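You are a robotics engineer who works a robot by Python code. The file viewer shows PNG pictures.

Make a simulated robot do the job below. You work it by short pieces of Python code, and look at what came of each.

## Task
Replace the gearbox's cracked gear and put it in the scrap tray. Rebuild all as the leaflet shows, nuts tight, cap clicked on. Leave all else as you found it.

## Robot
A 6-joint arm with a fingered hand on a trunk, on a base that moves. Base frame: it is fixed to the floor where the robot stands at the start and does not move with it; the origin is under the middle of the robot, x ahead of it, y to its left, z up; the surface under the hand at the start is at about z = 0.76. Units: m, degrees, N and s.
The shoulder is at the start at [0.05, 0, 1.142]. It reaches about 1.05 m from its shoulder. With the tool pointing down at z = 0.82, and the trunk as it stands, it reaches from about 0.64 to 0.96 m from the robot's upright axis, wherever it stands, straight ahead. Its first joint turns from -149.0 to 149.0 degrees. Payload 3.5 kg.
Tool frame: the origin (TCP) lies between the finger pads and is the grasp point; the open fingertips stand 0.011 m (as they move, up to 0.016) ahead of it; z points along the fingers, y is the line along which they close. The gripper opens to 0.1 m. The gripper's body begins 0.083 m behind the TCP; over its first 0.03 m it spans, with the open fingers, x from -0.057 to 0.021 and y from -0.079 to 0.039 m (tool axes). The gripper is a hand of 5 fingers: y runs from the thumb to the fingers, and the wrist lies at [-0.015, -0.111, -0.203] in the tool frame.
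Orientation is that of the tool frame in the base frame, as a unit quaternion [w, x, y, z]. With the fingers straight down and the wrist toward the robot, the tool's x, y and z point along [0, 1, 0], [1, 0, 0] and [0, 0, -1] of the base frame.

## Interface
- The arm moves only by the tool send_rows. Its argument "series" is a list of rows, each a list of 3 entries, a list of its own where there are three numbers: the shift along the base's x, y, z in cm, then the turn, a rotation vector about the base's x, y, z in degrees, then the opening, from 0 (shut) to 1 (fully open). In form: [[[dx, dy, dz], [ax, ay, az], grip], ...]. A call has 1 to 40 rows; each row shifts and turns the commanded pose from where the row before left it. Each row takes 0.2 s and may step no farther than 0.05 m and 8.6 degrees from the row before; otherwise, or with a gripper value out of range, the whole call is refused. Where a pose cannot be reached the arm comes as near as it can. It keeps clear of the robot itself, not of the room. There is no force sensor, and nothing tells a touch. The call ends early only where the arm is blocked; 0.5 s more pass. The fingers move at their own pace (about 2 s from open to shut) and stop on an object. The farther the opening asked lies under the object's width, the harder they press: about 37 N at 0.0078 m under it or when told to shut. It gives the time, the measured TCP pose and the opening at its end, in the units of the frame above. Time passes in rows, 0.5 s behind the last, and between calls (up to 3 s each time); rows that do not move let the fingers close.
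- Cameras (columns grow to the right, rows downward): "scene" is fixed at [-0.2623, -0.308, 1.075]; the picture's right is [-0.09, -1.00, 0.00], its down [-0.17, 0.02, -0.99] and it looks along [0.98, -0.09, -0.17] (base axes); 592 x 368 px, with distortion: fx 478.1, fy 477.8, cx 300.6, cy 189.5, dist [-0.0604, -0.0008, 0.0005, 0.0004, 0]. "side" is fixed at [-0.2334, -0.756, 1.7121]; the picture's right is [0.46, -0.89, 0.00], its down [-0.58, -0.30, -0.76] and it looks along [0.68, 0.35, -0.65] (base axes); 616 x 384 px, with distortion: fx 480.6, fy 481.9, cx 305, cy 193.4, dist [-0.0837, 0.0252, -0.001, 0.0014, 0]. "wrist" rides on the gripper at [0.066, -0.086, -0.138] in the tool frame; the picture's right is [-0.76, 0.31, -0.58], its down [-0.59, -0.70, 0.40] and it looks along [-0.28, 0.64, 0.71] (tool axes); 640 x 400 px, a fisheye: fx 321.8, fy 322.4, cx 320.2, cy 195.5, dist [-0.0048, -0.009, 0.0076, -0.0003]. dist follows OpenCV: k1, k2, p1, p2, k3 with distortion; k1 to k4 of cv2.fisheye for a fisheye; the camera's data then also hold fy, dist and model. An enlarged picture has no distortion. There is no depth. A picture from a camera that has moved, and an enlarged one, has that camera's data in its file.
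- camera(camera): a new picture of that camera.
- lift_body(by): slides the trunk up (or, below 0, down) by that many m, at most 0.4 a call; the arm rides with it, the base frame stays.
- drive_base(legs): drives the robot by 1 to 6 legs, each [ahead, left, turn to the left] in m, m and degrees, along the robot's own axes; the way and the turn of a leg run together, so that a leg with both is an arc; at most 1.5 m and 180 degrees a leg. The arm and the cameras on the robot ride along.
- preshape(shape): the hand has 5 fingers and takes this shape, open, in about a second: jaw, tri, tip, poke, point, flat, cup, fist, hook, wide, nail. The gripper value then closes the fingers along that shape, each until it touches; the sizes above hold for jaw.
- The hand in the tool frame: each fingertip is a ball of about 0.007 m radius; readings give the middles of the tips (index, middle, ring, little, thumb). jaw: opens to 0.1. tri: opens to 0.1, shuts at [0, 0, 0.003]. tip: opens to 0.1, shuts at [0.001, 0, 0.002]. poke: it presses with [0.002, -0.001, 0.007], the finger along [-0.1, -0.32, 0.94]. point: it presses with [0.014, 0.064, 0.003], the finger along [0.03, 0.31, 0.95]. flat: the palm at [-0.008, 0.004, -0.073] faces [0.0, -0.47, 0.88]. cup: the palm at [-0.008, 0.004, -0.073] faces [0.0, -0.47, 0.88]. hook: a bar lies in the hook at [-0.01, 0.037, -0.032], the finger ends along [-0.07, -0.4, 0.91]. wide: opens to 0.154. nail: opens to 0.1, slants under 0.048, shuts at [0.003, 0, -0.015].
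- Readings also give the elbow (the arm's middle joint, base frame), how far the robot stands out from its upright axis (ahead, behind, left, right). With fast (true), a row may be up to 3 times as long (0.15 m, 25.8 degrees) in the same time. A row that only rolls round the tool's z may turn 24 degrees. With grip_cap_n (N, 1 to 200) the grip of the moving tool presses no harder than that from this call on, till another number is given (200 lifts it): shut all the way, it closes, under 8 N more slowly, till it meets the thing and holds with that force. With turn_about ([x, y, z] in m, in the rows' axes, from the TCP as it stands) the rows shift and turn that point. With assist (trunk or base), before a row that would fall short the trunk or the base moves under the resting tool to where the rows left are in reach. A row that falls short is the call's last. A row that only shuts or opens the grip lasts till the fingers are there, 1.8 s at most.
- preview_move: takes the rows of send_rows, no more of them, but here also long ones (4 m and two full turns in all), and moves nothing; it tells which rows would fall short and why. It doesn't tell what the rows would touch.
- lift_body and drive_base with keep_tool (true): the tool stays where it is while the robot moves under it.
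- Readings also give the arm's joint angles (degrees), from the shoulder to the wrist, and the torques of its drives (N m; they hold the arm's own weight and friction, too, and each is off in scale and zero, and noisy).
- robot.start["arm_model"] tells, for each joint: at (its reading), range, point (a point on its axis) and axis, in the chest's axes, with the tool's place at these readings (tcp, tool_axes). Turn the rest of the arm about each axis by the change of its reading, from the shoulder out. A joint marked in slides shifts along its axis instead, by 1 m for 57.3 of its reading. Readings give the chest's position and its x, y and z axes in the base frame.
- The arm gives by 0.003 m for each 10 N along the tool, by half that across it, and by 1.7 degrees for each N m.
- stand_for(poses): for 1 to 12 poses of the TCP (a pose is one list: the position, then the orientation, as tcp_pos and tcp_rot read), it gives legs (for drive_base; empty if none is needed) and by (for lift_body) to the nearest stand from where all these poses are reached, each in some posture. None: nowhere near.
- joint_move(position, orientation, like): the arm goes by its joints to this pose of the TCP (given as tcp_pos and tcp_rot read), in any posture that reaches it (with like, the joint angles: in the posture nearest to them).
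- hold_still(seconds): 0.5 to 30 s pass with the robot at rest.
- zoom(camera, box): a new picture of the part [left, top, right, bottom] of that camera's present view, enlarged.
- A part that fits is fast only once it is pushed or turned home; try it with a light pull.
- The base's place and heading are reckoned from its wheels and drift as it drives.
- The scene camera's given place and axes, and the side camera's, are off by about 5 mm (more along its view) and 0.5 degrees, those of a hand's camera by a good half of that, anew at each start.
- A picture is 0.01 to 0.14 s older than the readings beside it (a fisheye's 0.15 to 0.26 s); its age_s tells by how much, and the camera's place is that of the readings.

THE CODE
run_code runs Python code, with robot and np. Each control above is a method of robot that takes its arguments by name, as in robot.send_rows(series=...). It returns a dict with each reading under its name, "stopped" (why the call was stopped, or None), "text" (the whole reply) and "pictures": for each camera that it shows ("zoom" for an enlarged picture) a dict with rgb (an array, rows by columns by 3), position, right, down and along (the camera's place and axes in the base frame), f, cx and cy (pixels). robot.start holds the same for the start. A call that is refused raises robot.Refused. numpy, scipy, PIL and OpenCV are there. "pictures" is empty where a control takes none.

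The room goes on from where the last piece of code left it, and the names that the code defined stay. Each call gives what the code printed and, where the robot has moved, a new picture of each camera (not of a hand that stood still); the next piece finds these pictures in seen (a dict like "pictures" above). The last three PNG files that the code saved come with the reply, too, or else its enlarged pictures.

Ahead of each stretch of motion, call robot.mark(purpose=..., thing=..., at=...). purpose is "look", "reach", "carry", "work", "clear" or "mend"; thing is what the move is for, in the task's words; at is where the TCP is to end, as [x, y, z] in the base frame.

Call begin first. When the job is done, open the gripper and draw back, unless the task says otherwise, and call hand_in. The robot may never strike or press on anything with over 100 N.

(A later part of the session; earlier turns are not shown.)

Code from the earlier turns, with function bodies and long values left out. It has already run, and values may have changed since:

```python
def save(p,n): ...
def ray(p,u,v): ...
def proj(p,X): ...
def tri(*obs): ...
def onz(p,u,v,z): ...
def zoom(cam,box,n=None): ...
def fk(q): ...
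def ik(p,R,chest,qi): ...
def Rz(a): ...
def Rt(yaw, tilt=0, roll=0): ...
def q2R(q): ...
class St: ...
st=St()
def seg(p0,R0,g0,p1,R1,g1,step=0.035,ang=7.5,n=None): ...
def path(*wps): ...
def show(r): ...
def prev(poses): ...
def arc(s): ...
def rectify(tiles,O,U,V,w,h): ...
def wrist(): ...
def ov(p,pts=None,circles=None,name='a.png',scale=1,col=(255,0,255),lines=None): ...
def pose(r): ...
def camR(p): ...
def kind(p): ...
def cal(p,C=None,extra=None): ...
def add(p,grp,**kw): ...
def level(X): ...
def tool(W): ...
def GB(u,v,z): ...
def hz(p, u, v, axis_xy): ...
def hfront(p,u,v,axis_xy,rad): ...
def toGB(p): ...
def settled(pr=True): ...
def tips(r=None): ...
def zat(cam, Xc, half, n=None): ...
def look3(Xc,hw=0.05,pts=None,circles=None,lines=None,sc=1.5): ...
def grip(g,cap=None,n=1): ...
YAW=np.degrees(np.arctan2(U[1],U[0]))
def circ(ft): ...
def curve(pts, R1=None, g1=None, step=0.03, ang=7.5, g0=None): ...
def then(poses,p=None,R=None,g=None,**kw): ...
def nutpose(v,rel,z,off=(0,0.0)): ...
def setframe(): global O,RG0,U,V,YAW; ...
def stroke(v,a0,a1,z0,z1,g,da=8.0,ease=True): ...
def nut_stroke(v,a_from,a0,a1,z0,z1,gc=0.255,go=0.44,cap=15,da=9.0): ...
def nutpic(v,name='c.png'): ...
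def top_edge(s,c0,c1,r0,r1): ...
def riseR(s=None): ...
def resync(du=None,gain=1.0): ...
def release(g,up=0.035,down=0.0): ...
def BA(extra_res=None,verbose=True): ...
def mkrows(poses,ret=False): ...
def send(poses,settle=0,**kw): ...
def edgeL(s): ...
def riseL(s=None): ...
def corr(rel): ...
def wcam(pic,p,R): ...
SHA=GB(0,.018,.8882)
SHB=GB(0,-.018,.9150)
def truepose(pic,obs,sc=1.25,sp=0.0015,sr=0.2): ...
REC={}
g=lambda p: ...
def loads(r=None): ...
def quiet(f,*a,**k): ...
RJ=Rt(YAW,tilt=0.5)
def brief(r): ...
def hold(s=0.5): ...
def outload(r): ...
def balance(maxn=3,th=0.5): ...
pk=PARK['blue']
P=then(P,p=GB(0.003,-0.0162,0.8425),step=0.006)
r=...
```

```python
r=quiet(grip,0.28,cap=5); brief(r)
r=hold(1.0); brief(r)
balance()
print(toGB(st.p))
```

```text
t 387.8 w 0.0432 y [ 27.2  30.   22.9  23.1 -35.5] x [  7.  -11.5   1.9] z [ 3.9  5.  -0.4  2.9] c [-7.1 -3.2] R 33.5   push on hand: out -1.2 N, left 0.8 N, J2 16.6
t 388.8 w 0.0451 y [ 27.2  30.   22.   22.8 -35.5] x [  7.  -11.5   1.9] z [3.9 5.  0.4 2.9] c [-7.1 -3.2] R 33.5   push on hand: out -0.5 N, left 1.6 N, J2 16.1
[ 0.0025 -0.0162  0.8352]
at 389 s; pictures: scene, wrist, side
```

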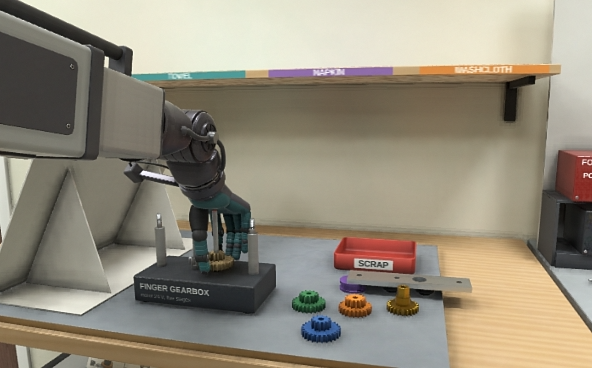

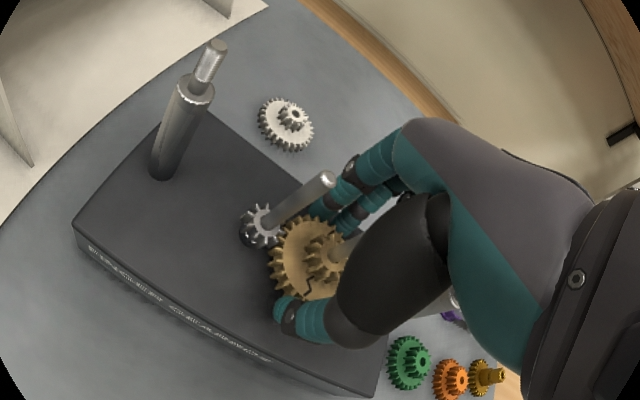

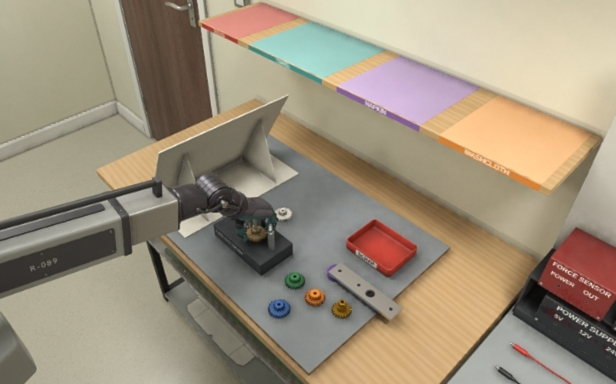

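```python
TR=np.array([[0.719,-0.491],[0.678,-0.622],[0.568,-0.580],[0.611,-0.450]])
for c in TR: print(toGB(np.r_[c,0.8]).round(4))
tc=np.r_[TR.mean(0),0.785];print(tc,toGB(tc))
for u,v,tl in [(0.228,-0.235,0.5),(0.235,-0.24,0.5),(0.235,-0.24,5),(0.24,-0.25,8)]:
    p=GB(u,v,0.79)
    print(u,v,tl,np.linalg.norm(p[:2]-np.array([-0.128,0])))
    try: prev(path(dict(p=GB(0.0025,-0.0162,0.94)),dict(p=p+[0,0,0.1],R=Rt(YAW,tilt=tl)),dict(p=p)))
    except Exception as e: print(e)
robot.mark(purpose='carry',thing='cracked gear',at=list(GB(0.232,-0.238,0.79)))
r=send(path(dict(p=st.p+[0,0,0.024],step=0.006)));brief(r)
hold()
look3(GB(0,-0.018,0.86),0.06)
```

```text
[ 0.2956 -0.174   0.8   ]
[ 0.3005 -0.3112  0.8   ]
[ 0.1828 -0.3082  0.8   ]
[ 0.1801 -0.1713  0.8   ]
[ 0.644  -0.5358  0.785 ] [ 0.2398 -0.2412  0.785 ]
0.228 -0.235 0.5 0.9266976940436319
would fall short: row 13, 15 (row 13: joint 3 at its end (1 is at the shoulder); short by 0.009 m and 0.0 degrees; no clear posture reaches the last pose from here; it does with the base 0.071 m ahead and -0.071 to the left; with assist the robot looks for a place from which the rows are in reach)
fingertips at the last pose, as now bent (base frame): [[0.664, -0.529, 0.786], [0.66, -0.546, 0.786], [0.647, -0.558, 0.79], [0.643, -0.573, 0.801], [0.603, -0.513, 0.786]]
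0.235 -0.24 0.5 0.9347654833246579
would fall short: row 13, 15 (row 13: joint 3 at its end (1 is at the shoulder); short by 0.018 m and 0.0 degrees; no clear posture reaches the last pose from here; it does with the base 0.071 m ahead and -0.071 to the left; with assist the robot looks for a place from which the rows are in reach)
fingertips at the last pose, as now bent (base frame): [[0.669, -0.536, 0.786], [0.665, -0.553, 0.786], [0.652, -0.565, 0.79], [0.648, -0.581, 0.801], [0.608, -0.52, 0.786]]
0.235 -0.24 5 0.9347654833246579
would fall short: row 14, 16 (row 14: joint 3 at its end (1 is at the shoulder); short by 0.033 m and 0.0 degrees; the last pose is in reach with the trunk moved by -0.15 m; with assist the robot looks for a place from which the rows are in reach)
fingertips at the last pose, as now bent (base frame): [[0.669, -0.536, 0.788], [0.665, -0.553, 0.788], [0.652, -0.565, 0.792], [0.647, -0.58, 0.803], [0.608, -0.52, 0.784]]
0.24 -0.25 8 0.9422673662666543
would fall short: row 14, 16 (row 14: joint 3 at its end (1 is at the shoulder); short by 0.022 m and 0.0 degrees; the last pose is in reach with the trunk moved by -0.1 m; with assist the robot looks for a place from which the rows are in reach)
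fingertips at the last pose, as now bent (base frame): [[0.671, -0.547, 0.79], [0.667, -0.564, 0.79], [0.653, -0.576, 0.793], [0.648, -0.591, 0.804], [0.61, -0.531, 0.782]]
t 389.9 tcp [ 0.4971 -0.2431  0.8578] err mm [ 1.9  1.5 -1.4] rot err [-0.23  0.05 -0.19] w 0.0418 stopped None
   q [22.8, 81.6, 0.0, 4.8, 2.6, -44.2, -4.7] tq [1.19, 18.13, -0.73, -2.73, -0.45, 1.28, -0.06]
t 389.9 w 0.0418 y [ 27.1  29.8  22.   22.8 -35.5] x [  6.4 -10.2  -0.3] z [4.6 3.6 0.4 3.6] c [-7.  -3.1] R 33.1   push on hand: out -1.1 N, left 2.7 N, J2 18.1
at 390 s; pictures: scene, wrist, side, a.png, b.png, c.png
```

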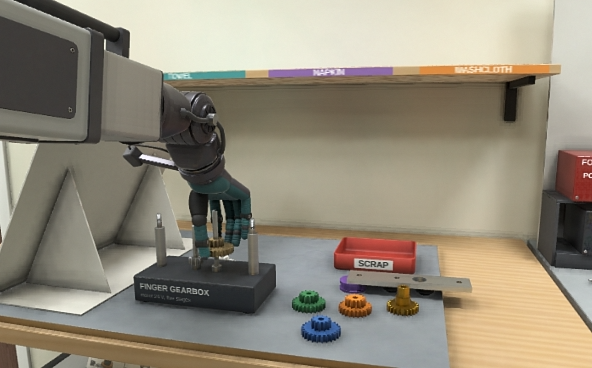

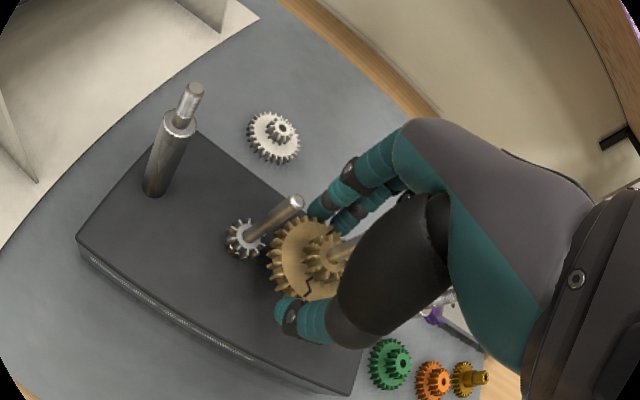

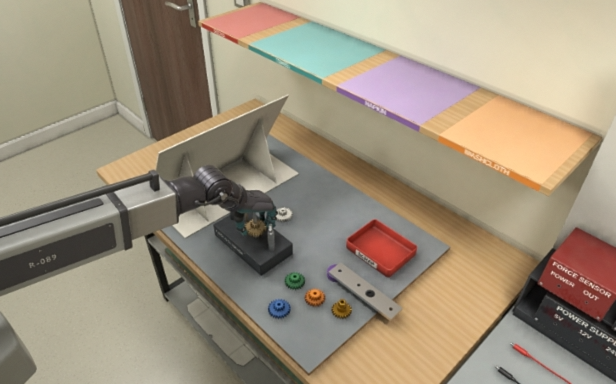

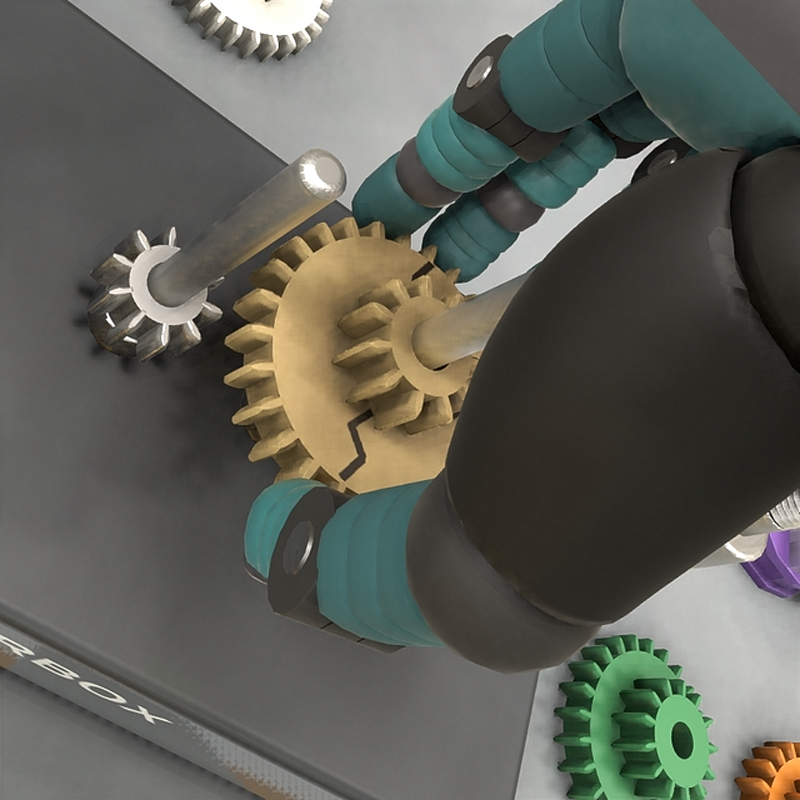

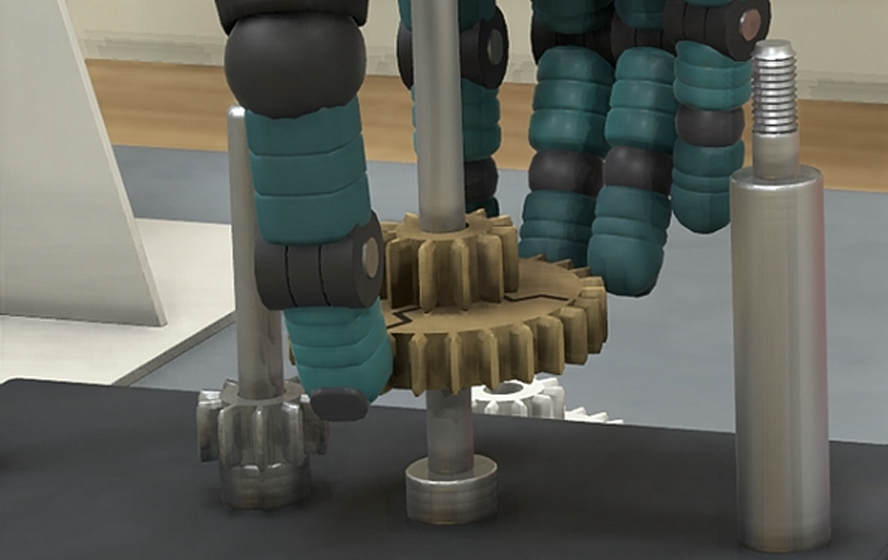

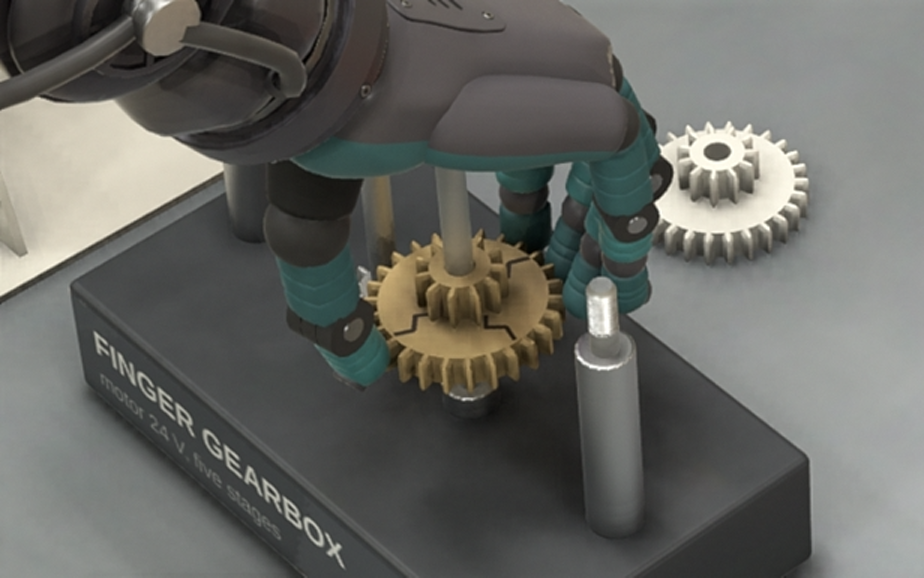

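```python
print(robot.start['arm_model'])
zs=zat('scene',GB(0.24,-0.24,0.79),0.12); zd=zat('side',GB(0.24,-0.24,0.79),0.13)
pts=[np.r_[c,0.797] for c in TR]
ov(zs,pts,None,'b.png',1.2);ov(zd,pts,None,'c.png',1.2)
```

```text
{'at': [83.06, 93.76, 0.0, 6.34, 36.64, -88.85, -82.2], 'range': [[-147.0, 147.0], [38.0, 138.0], [0.0, 0.0], [0.0, 19.0], [-164.0, 164.0], [-115.0, 115.0], [-172.0, 172.0]], 'point': [[0.0517, 0.0007, -0.1298], [0.0519, 0.0007, 0.0002], [0.0953, -0.3558, 0.024], [0.111, -0.4852, 0.0326], [0.111, -0.4852, 0.0326], [0.1231, -0.5842, 0.0392], [0.1621, -0.5843, -0.0128]], 'axis': [[-0.0016, -0.0006, -1.0], [-0.9927, -0.1208, 0.0017], [0.0, 0.0, 0.0], [0.1206, -0.9905, 0.066], [0.1206, -0.9905, 0.066], [-0.7928, -0.1361, -0.5942], [0.5998, -0.0006, -0.8001]], 'slides': [False, False, False, True, False, False, False], 'tcp': [0.2338, -0.5694, -0.164], 'tool_axes': [[0.0001, 1.0, -0.0007], [1.0, -0.0001, -0.0025], [-0.0025, -0.0007, -1.0]]}
at 390 s; pictures: b.png, c.png
```

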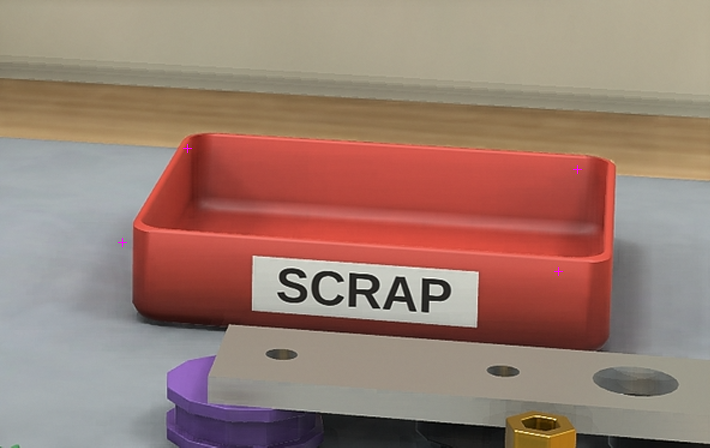

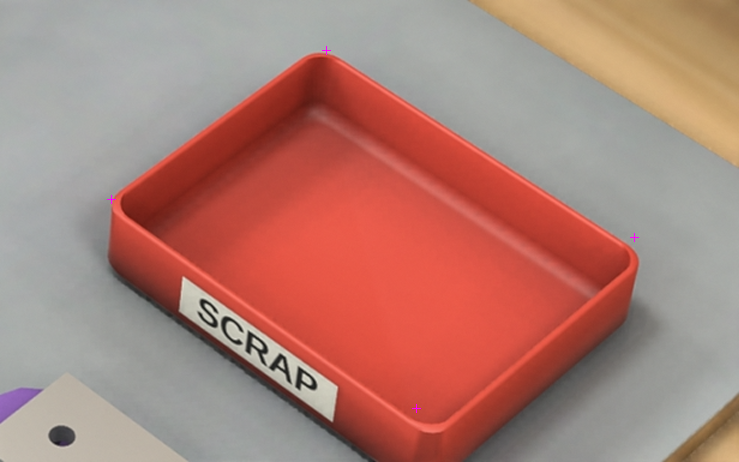

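```python
cs=[((130,226),(105,203)),((187,131),(321,48)),((617,157),(645,256)),((609,258),(432,438))]
TRc=[]
for a,b in cs:
    x=tri((zs,a[0]/1.2,a[1]/1.2),(zd,b[0]/1.2,b[1]/1.2));print(x)
    x=x[0] if isinstance(x,tuple) else x
    TRc.append(x);print(toGB(x).round(4))
ch=np.array(st.r['chest position'])
for yaw in [YAW,-30]:
  for tl in [0.5,3,5,7]:
    for u,v in [(0.222,-0.222),(0.228,-0.225),(0.232,-0.23)]:
        q,c=ik(GB(u,v,0.79),Rt(yaw,tilt=tl),ch,st.r['joint angles']);print(yaw,tl,u,v,q.round(1))
```

```text
(array([ 0.601 , -0.4512,  0.8051]), [0.0005, 0.0005])
[ 0.1711 -0.1758  0.8051]
(array([ 0.7117, -0.4903,  0.8047]), [0.0009, 0.0009])
[ 0.2885 -0.1758  0.8047]
(array([ 0.6613, -0.6299,  0.8061]), [0.0007, 0.0007])
[ 0.2875 -0.3243  0.8061]
(array([ 0.5504, -0.5905,  0.8061]), [0.0005, 0.0005])
[ 0.1698 -0.324   0.8061]
-19.441597609773567 0.5 0.222 -0.222 [ 37.   79.5   0.   19.9  15.4 -44.3 -25.2]
-19.441597609773567 0.5 0.228 -0.225 [ 37.1  79.6   0.   20.3  15.4 -44.4 -25.3]
-19.441597609773567 0.5 0.232 -0.23 [ 37.4  79.7   0.   20.6  15.6 -44.6 -25.6]
-19.441597609773567 3 0.222 -0.222 [ 37.2  79.1   0.   19.5  17.3 -41.7 -26.9]
-19.441597609773567 3 0.228 -0.225 [ 37.3  79.1   0.   19.9  17.3 -41.8 -26.9]
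-19.441597609773567 3 0.232 -0.23 [ 37.6  79.2   0.   20.2  17.5 -41.9 -27.2]
-19.441597609773567 5 0.222 -0.222 [ 37.4  78.7   0.   19.2  19.  -39.6 -28.3]
-19.441597609773567 5 0.228 -0.225 [ 37.5  78.8   0.   19.5  19.  -39.7 -28.4]
-19.441597609773567 5 0.232 -0.23 [ 37.7  78.8   0.   19.8  19.2 -39.9 -28.7]
-19.441597609773567 7 0.222 -0.222 [ 37.5  78.3   0.   18.9  20.9 -37.5 -30. ]
-19.441597609773567 7 0.228 -0.225 [ 37.6  78.4   0.   19.2  20.9 -37.6 -30. ]
-19.441597609773567 7 0.232 -0.23 [ 37.9  78.4   0.   19.5  21.1 -37.8 -30.4]
-30 0.5 0.222 -0.222 [ 35.6  79.4   0.   19.5   5.2 -42.1  -8.3]
-30 0.5 0.228 -0.225 [ 35.7  79.5   0.   19.9   5.3 -42.2  -8.4]
-30 0.5 0.232 -0.23 [ 36.   79.6   0.   20.2   5.5 -42.3  -8.8]
-30 3 0.222 -0.222 [ 35.7  79.    0.   19.1   5.9 -39.2  -8.9]
-30 3 0.228 -0.225 [ 35.8  79.1   0.   19.4   6.  -39.3  -9. ]
-30 3 0.232 -0.23 [ 36.1  79.1   0.   19.7   6.2 -39.4  -9.4]
-30 5 0.222 -0.222 [ 35.8  78.6   0.   18.7   6.5 -36.8  -9.5]
-30 5 0.228 -0.225 [ 35.8  78.7   0.   19.1   6.6 -36.9  -9.6]
-30 5 0.232 -0.23 [ 36.1  78.7   0.   19.4   6.9 -37.  -10. ]
-30 7 0.222 -0.222 [ 35.8  78.2   0.   18.4   7.2 -34.5 -10.1]
-30 7 0.228 -0.225 [ 35.9  78.2   0.   18.8   7.3 -34.6 -10.2]
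-30 7 0.232 -0.23 [ 36.2  78.3   0.   19.1   7.6 -34.7 -10.7]
at 390 s; pictures: none, as the robot has not moved
```

```python
x,_=tri((st.zs,370/1.5,257/1.5),(st.zd,352/1.5,333/1.5));print('thumb pin tool',((x-np.array(st.r['tcp_pos']))@st.R*1000).round(1),_)
x,_=tri((st.zs,637/1.5,172/1.5),(st.zd,603/1.5,262/1.5));print('ring dip',((x-np.array(st.r['tcp_pos']))@st.R*1000).round(1),_)
for yaw in [-34]:
  for tl in [6,8,9,10]:
    for u,v in [(0.232,-0.217),(0.236,-0.217),(0.24,-0.217)]:
      for z in (0.792,0.83):
        q,c=ik(GB(u,v,z),Rt(yaw,tilt=tl),ch,st.r['joint angles']);print(yaw,tl,u,v,z,q.round(1))
```

```text
thumb pin tool [ -9.9 -45.2 -17.9] [0.0003, 0.0003]
ring dip [-31.1  22.8 -14.7] [0.0017, 0.0017]
-34 6 0.232 -0.217 0.792 [ 34.6  78.6   0.   18.9   0.8 -35.5  -1. ]
-34 6 0.232 -0.217 0.83 [ 34.6  81.3   0.   18.6   0.7 -38.2  -1. ]
-34 6 0.236 -0.217 0.792 [ 34.5  78.7   0.   19.2   0.7 -35.6  -0.9]
-34 6 0.236 -0.217 0.83 [ 34.5  81.3   0.   18.8   0.7 -38.2  -0.8]
-34 6 0.24 -0.217 0.792 [ 34.4  78.7   0.   19.4   0.6 -35.7  -0.8]
-34 6 0.24 -0.217 0.83 [ 34.4  81.3   0.   19.    0.6 -38.3  -0.7]
-34 8 0.232 -0.217 0.792 [ 34.6  78.2   0.   18.6   0.9 -33.1  -1.1]
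-34 8 0.232 -0.217 0.83 [ 34.6  80.8   0.   18.2   0.8 -35.8  -1. ]
-34 8 0.236 -0.217 0.792 [ 34.5  78.2   0.   18.8   0.8 -33.2  -0.9]
-34 8 0.236 -0.217 0.83 [ 34.5  80.9   0.   18.4   0.7 -35.8  -0.9]
-34 8 0.24 -0.217 0.792 [ 34.4  78.3   0.   19.1   0.7 -33.2  -0.8]
-34 8 0.24 -0.217 0.83 [ 34.4  80.9   0.   18.7   0.6 -35.9  -0.8]
-34 9 0.232 -0.217 0.792 [ 34.6  78.    0.   18.5   0.9 -31.9  -1.1]
-34 9 0.232 -0.217 0.83 [ 34.6  80.6   0.   18.1   0.9 -34.6  -1.1]
-34 9 0.236 -0.217 0.792 [ 34.5  78.    0.   18.7   0.8 -32.   -1. ]
-34 9 0.236 -0.217 0.83 [ 34.5  80.7   0.   18.3   0.8 -34.6  -0.9]
-34 9 0.24 -0.217 0.792 [ 34.4  78.1   0.   18.9   0.7 -32.   -0.8]
-34 9 0.24 -0.217 0.83 [ 34.4  80.7   0.   18.5   0.7 -34.7  -0.8]
-34 10 0.232 -0.217 0.792 [ 34.6  77.7   0.   18.3   1.  -30.7  -1.2]
-34 10 0.232 -0.217 0.83 [ 34.6  80.4   0.   17.9   0.9 -33.4  -1.1]
-34 10 0.236 -0.217 0.792 [ 34.5  77.8   0.   18.5   0.8 -30.7  -1. ]
-34 10 0.236 -0.217 0.83 [ 34.5  80.5   0.   18.1   0.8 -33.4  -1. ]
-34 10 0.24 -0.217 0.792 [ 34.4  77.9   0.   18.8   0.7 -30.8  -0.9]
-34 10 0.24 -0.217 0.83 [ 34.4  80.5   0.   18.3   0.7 -33.5  -0.8]
at 390 s; pictures: none, as the robot has not moved
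```

```python
RT=Rt(-34,tilt=9.5)
robot.mark(purpose='carry',thing='cracked gear',at=list(GB(0.239,-0.222,0.795)))
r=send(path(dict(p=GB(0.002,-0.0165,0.934),step=0.009)));brief(r)
if r['width']>0.037:
    P=curve([GB(0.002,-0.0165,0.95),GB(0.10,-0.11,0.95),GB(0.236,-0.222,0.89),GB(0.238,-0.222,0.83)],R1=RT,step=0.03,ang=4)
    prev(P)
    r=send(P);brief(r)
hold()
look3(GB(0.235,-0.222,0.81),0.075)
```

```text
t 392.6 tcp [ 0.4959 -0.2437  0.9309] err mm [ 1.3  1.1 -3.1] rot err [-0.23  0.05 -0.19] w 0.042 stopped None
   q [22.9, 89.1, 0.0, 4.4, 2.3, -51.7, -4.3] tq [-1.0, 16.88, -0.62, -0.55, 0.03, 1.0, 0.07]
t 392.6 w 0.042 y [ 27.8  29.7  22.4  22.8 -33.1] x [  6.2 -12.3   0.3] z [4.1 3.6 0.4 2.8] c [-6.2 -1.7] R 32.0   push on hand: out 0.3 N, left -0.5 N, J2 16.9
every row is in reach
fingertips at the last pose, as now bent (base frame): [[0.677, -0.526, 0.83], [0.668, -0.543, 0.831], [0.652, -0.552, 0.832], [0.643, -0.564, 0.844], [0.622, -0.498, 0.821]]
t 396.4 tcp [ 0.6486 -0.5175  0.8293] err mm [-0.2 -0.4 -0.7] rot err [ 0.06 -0.1   0.18] w 0.0425 stopped None
   q [34.4, 80.6, 0.0, 18.4, 1.1, -34.2, -1.3] tq [-0.37, 24.15, -0.64, -3.87, 0.1, 1.11, 0.02]
t 396.4 w 0.0425 y [ 27.5  30.2  22.4  22.8 -33.1] x [  6.1 -11.    0.3] z [4.  3.8 0.4 2.8] c [-7.3 -1.8] R 32.2   push on hand: out -0.4 N, left 0.4 N, J2 24.1
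at 397 s; pictures: scene, wrist, side, a.png, b.png, c.png
```

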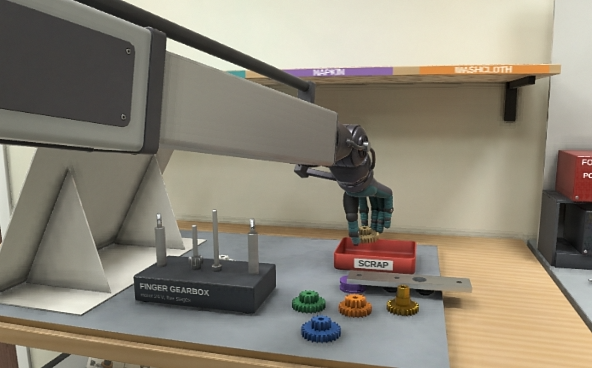

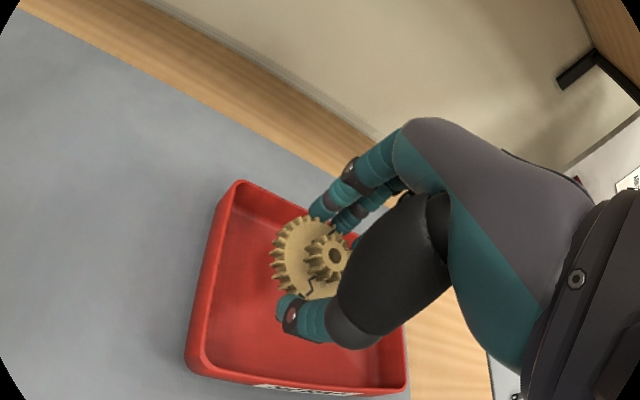

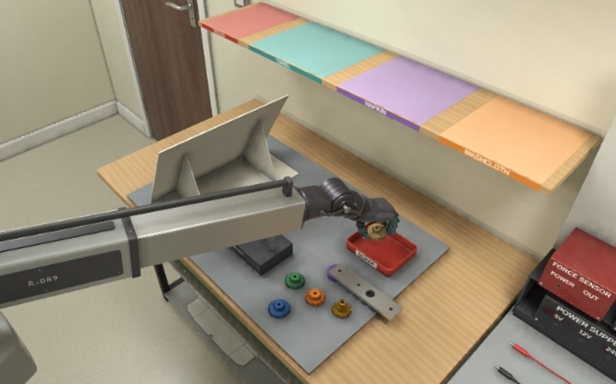

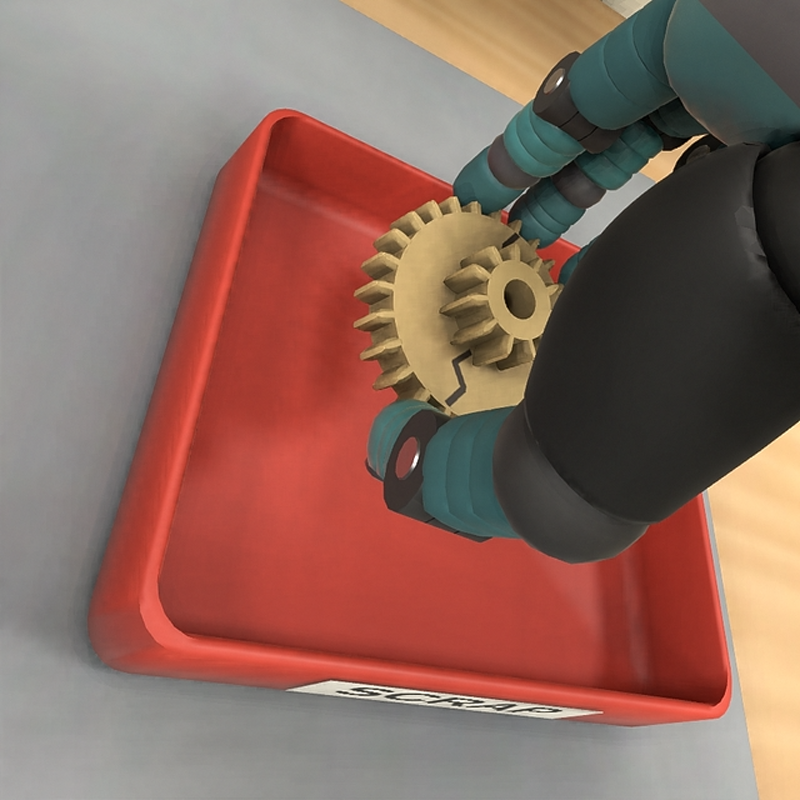

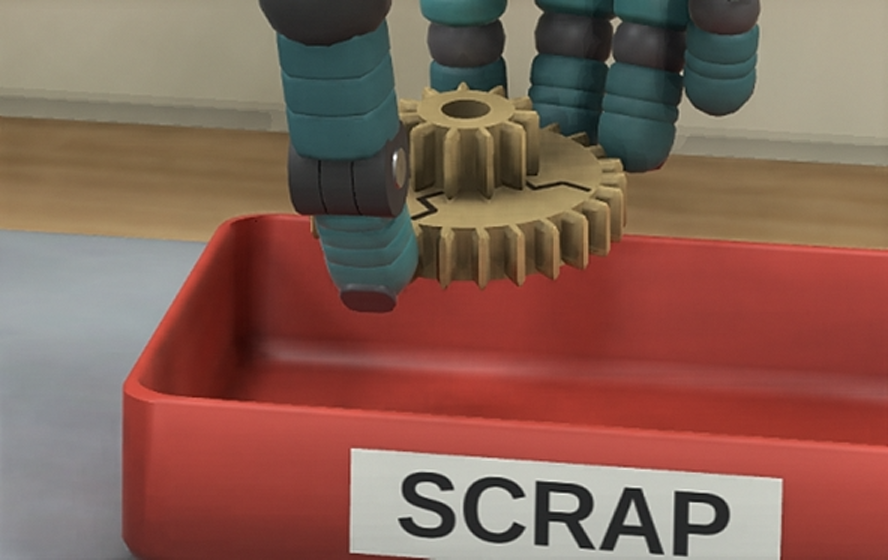

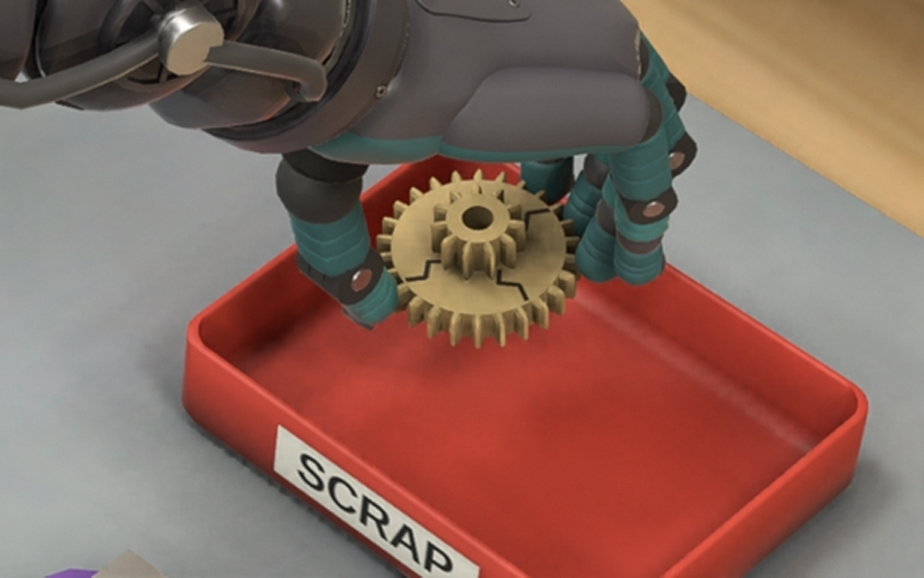

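```python
r=send(path(dict(p=GB(0.2385,-0.222,0.804),step=0.013),dict(p=GB(0.2385,-0.222,0.7955),step=0.005)));brief(r)
robot.mark(purpose='clear',thing='cracked gear',at=list(GB(0.2385,-0.222,0.84)))
r=send([(st.p,st.R,0.6)]);brief(r)
r=send(path(dict(p=GB(0.239,-0.222,0.84),step=0.015)))
hold()
look3(GB(0.235,-0.222,0.80),0.075)
zs=zat('scene',GB(0.133,0.0305,0.79),0.08);zd=zat('side',GB(0.133,0.0305,0.79),0.12)
ov(zd,[GB(0.133,0.0305,0.794)],[(GB(0.133,0.0305,0.783),0.028)],'b.png',1.5)
```

```text
t 398.4 tcp [ 0.6499 -0.5168  0.7942] err mm [ 0.7  0.5 -1.3] rot err [ 0.   -0.    0.17] w 0.0423 stopped None
   q [34.4, 78.2, 0.0, 18.8, 1.1, -31.7, -1.4] tq [-0.85, 24.08, -0.55, -5.49, 0.03, 1.14, 0.07]
t 398.4 w 0.0423 y [ 27.5  30.2  22.4  22.8 -33.1] x [  6.1 -11.    0.3] z [4.  3.8 0.4 2.8] c [-7.3 -1.8] R 32.2   push on hand: out 0.2 N, left -0.3 N, J2 24.1
t 399.9 tcp [ 0.6498 -0.5168  0.7946] err mm [ 0.6  0.5 -0.9] rot err [ 0.   -0.    0.17] w 0.0625 stopped None
   q [34.4, 78.2, 0.0, 18.8, 1.1, -31.8, -1.4] tq [-0.79, 23.13, -0.69, -5.1, 0.03, 1.23, 0.04]
t 399.9 w 0.0625 y [ 36.6  38.1  36.2  38.2 -39.7] x [  5.4 -11.1  -0.2] z [4.1 3.7 1.2 4. ] c [-6.3 -0.9] R 39.3   push on hand: out -0.2 N, left -0.2 N, J2 23.1
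t 401.4 tcp [ 0.6494 -0.5158  0.839 ] err mm [-0.3  1.6 -1. ] rot err [ 0.   -0.    0.17] w 0.0604 stopped None
   q [34.3, 81.3, 0.0, 18.3, 0.9, -34.9, -1.1] tq [-0.65, 23.47, -0.76, -3.67, 0.06, 1.18, 0.07]
at 402 s; pictures: scene, wrist, side, a.png, c.png, b.png
```

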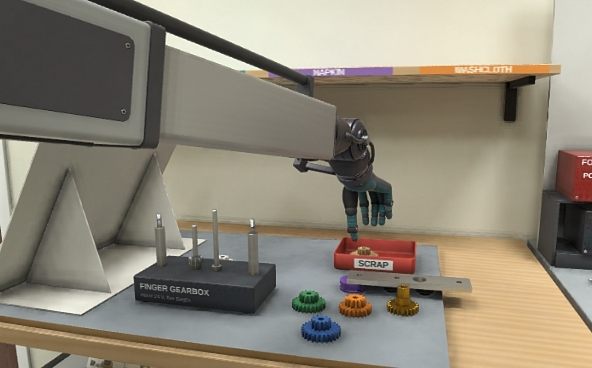

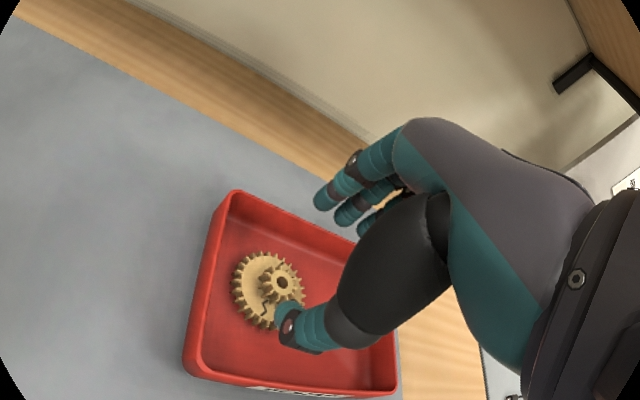

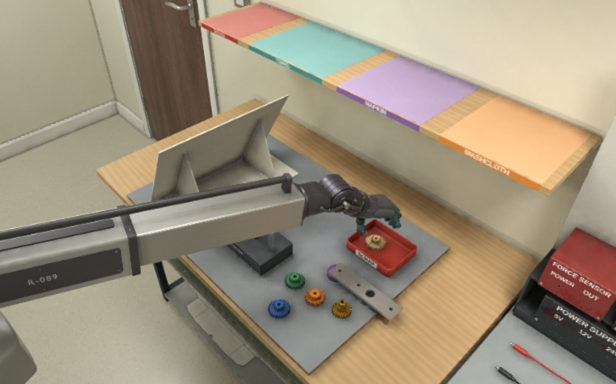

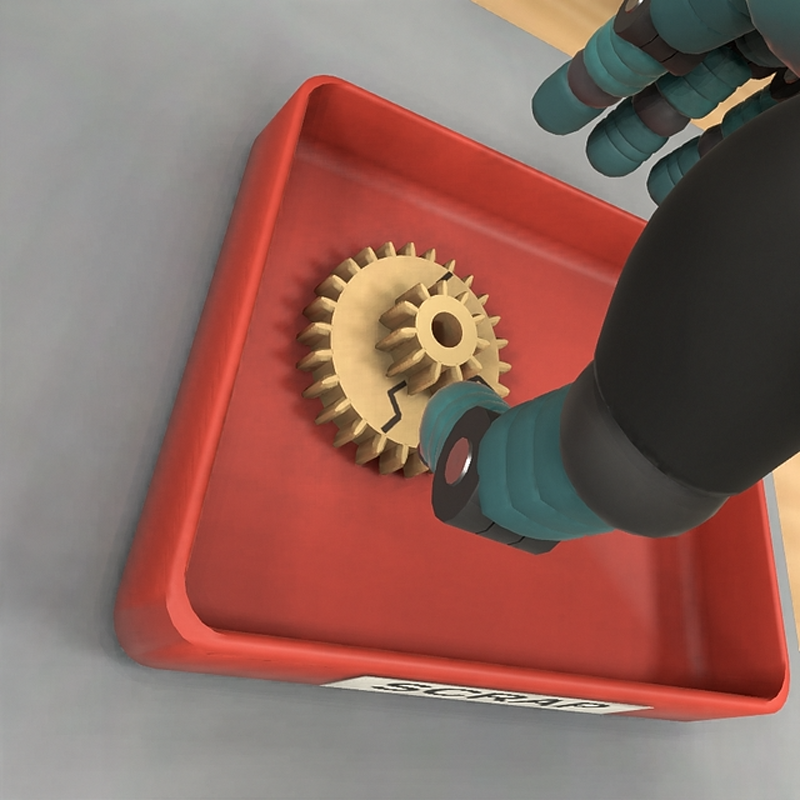

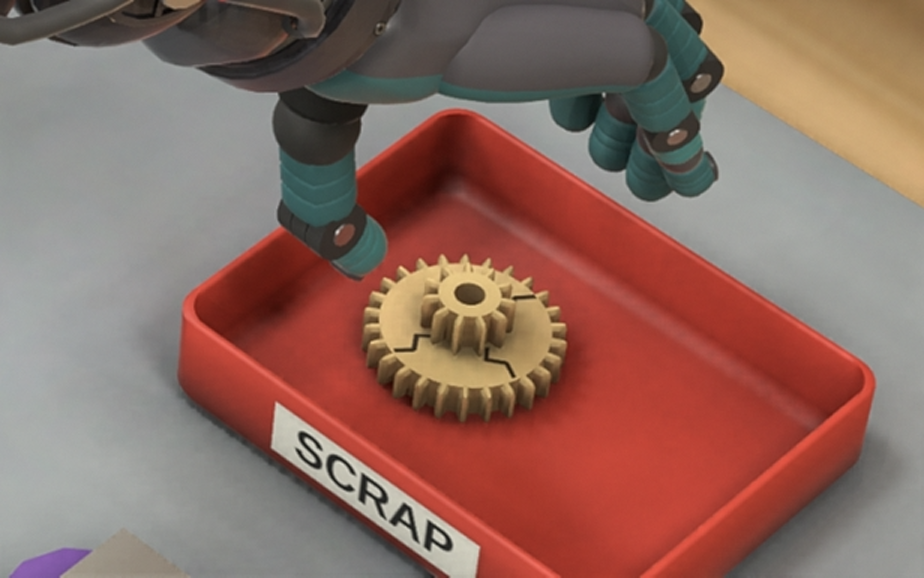

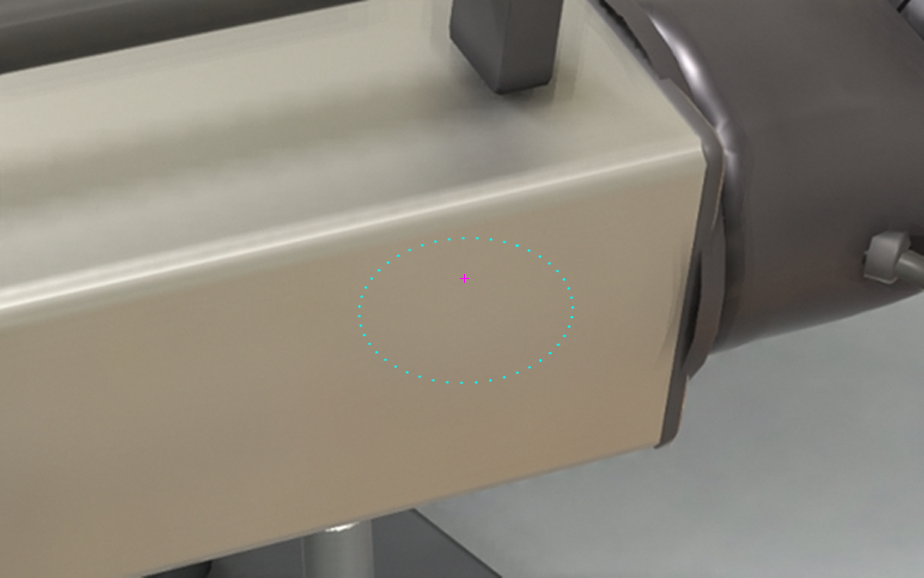

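```python
robot.mark(purpose='reach',thing='spare gear',at=list(GB(0.1355,0.0325,0.7845)))
P=curve([GB(0.225,-0.19,0.865),GB(0.15,0.0,0.865),GB(0.1355,0.0325,0.84),GB(0.1355,0.0325,0.815)],R1=RJ,g1=0.68,step=0.035)
r=send(P);hold()
look3(GB(0.133,0.0305,0.80),0.06,pts=[GB(0.133,0.0305,0.794)],circles=[(GB(0.133,0.0305,0.783),0.028),(GB(0.133,0.0305,0.794),0.004)])
zs=zat('scene',GB(0.03,0.06,0.92),0.12,'b.png')
```

```text
t 404.7 tcp [ 0.6379 -0.2413  0.8162] err mm [1.1 1.7 1.2] rot err [ 0.18  0.06 -0.19] w 0.0678 stopped None
   q [18.2, 79.7, 0.0, 12.7, -0.9, -42.3, 1.6] tq [-1.07, 20.09, -0.71, -4.75, 0.05, 1.07, 0.08]
at 405 s; pictures: scene, wrist, side, a.png, c.png, b.png
```

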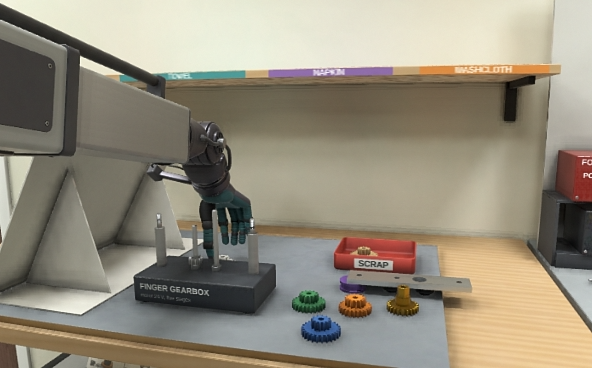

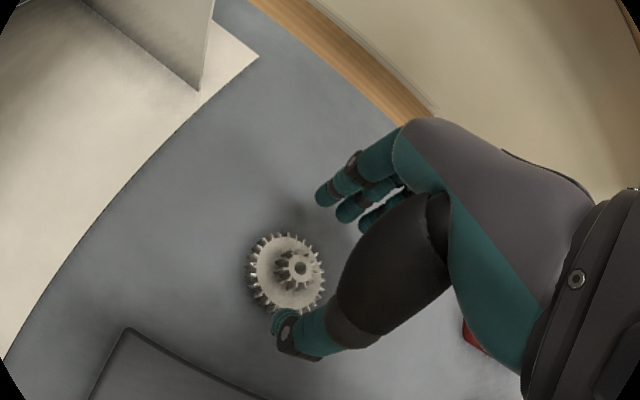

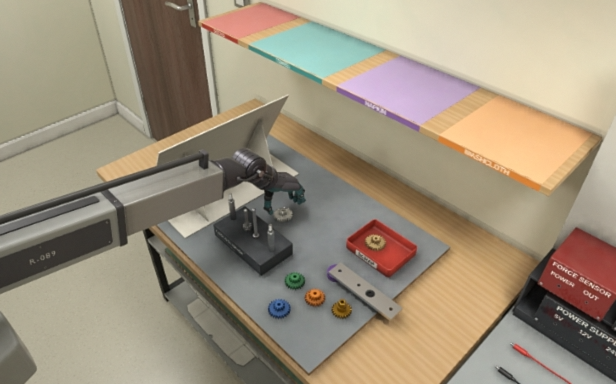

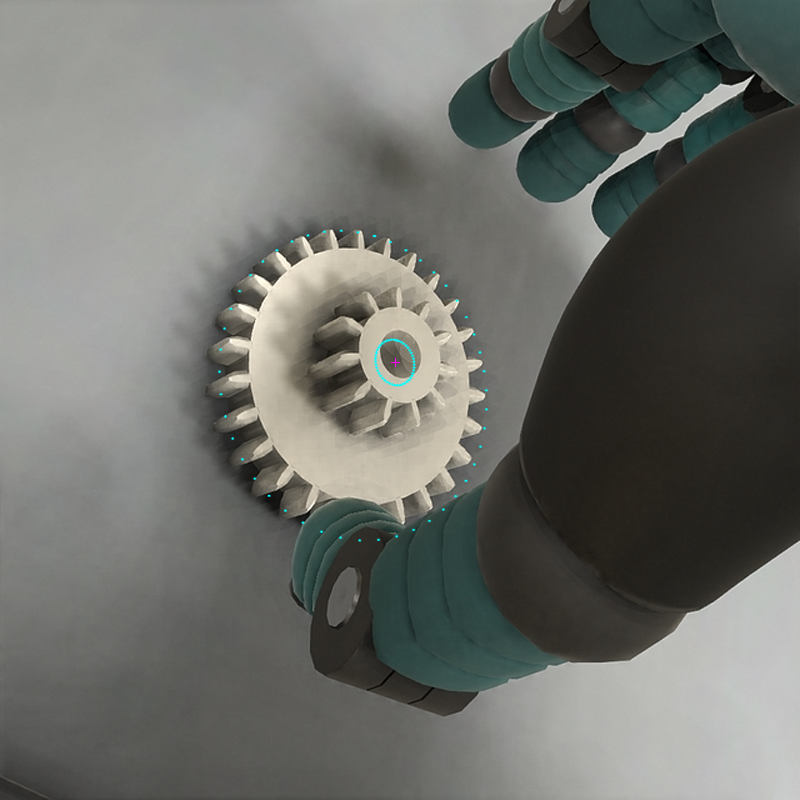

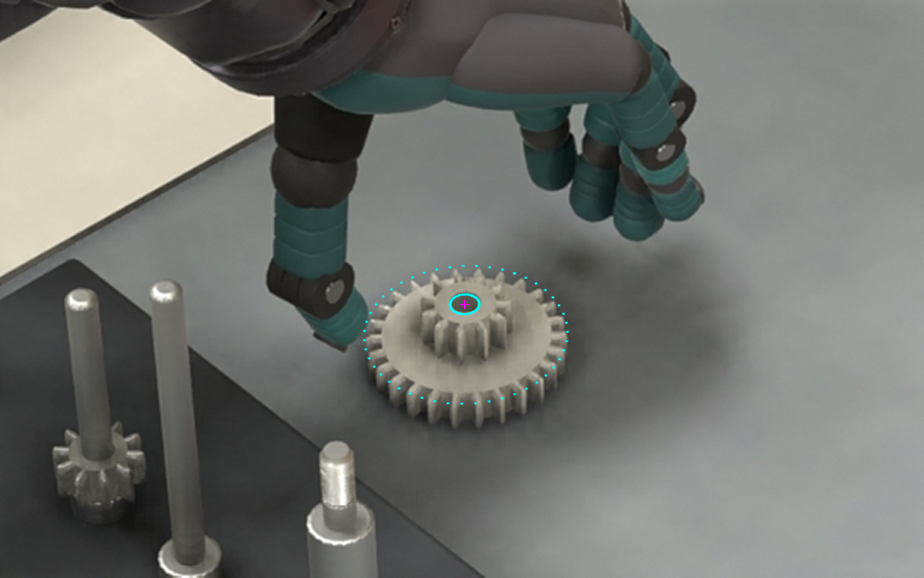

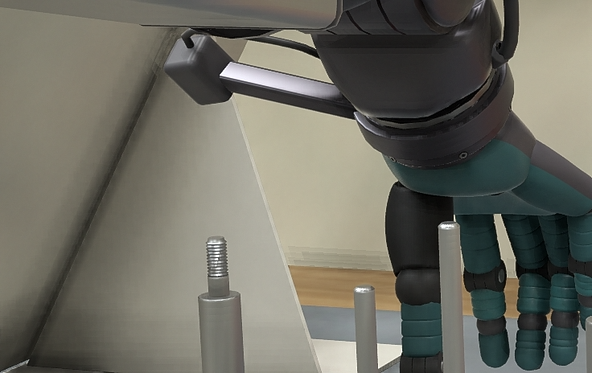

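```python
x=onz(st.zw,401/1.25,354/1.25,0.794);print(toGB(x))
print(tri((st.zw,401/1.25,354/1.25),(st.zd,465/1.5,304/1.5)))
print(toGB(st.p),toGB(np.array(st.r['tcp_pos'])))
```

```text
[0.135  0.0299 0.794 ]
(array([ 0.6345, -0.2446,  0.7942]), [0.0008, 0.0008])
[0.1355 0.0325 0.815 ] [0.1358 0.0345 0.8163]
at 405 s; pictures: none, as the robot has not moved
```

```python
r=send(path(dict(p=GB(0.1358,0.0315,0.793),step=0.012),dict(p=GB(0.1358,0.0315,0.7843),step=0.005)))
r=quiet(grip,0.28,cap=5); brief(r)
r=hold(1.0); brief(r)
look3(GB(0.133,0.0305,0.79),0.05,pts=[GB(0.133,0.0305,0.794)],circles=[(GB(0.133,0.0305,0.794),0.004)])
```

```text
t 407.2 tcp [ 0.6372 -0.2439  0.7841] err mm [ 0.4  0.1 -0.2] rot err [ 0.28  0.12 -0.19] w 0.0679 stopped None
   q [18.4, 77.3, 0.0, 13.0, -0.8, -39.8, 1.4] tq [-1.0, 20.61, -0.71, -5.24, -0.1, 0.91, 0.1]
t 408.5 w 0.0492 y [ 29.8  29.7  22.8  25.4 -34.1] x [  6.2 -12.5   0.3] z [3.3 3.8 0.7 3.5] c [-3.  -1.6] R 32.7   push on hand: out -0.1 N, left 0.0 N, J2 19.8
t 409.5 w 0.047 y [ 29.8  29.7  22.2  23.8 -34.1] x [  6.2 -12.5   0.3] z [3.3 3.8 0.1 3.5] c [-3.  -1.6] R 32.7   push on hand: out 0.6 N, left -0.1 N, J2 19.4
at 409 s; pictures: scene, wrist, side, a.png, b.png, c.png
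```

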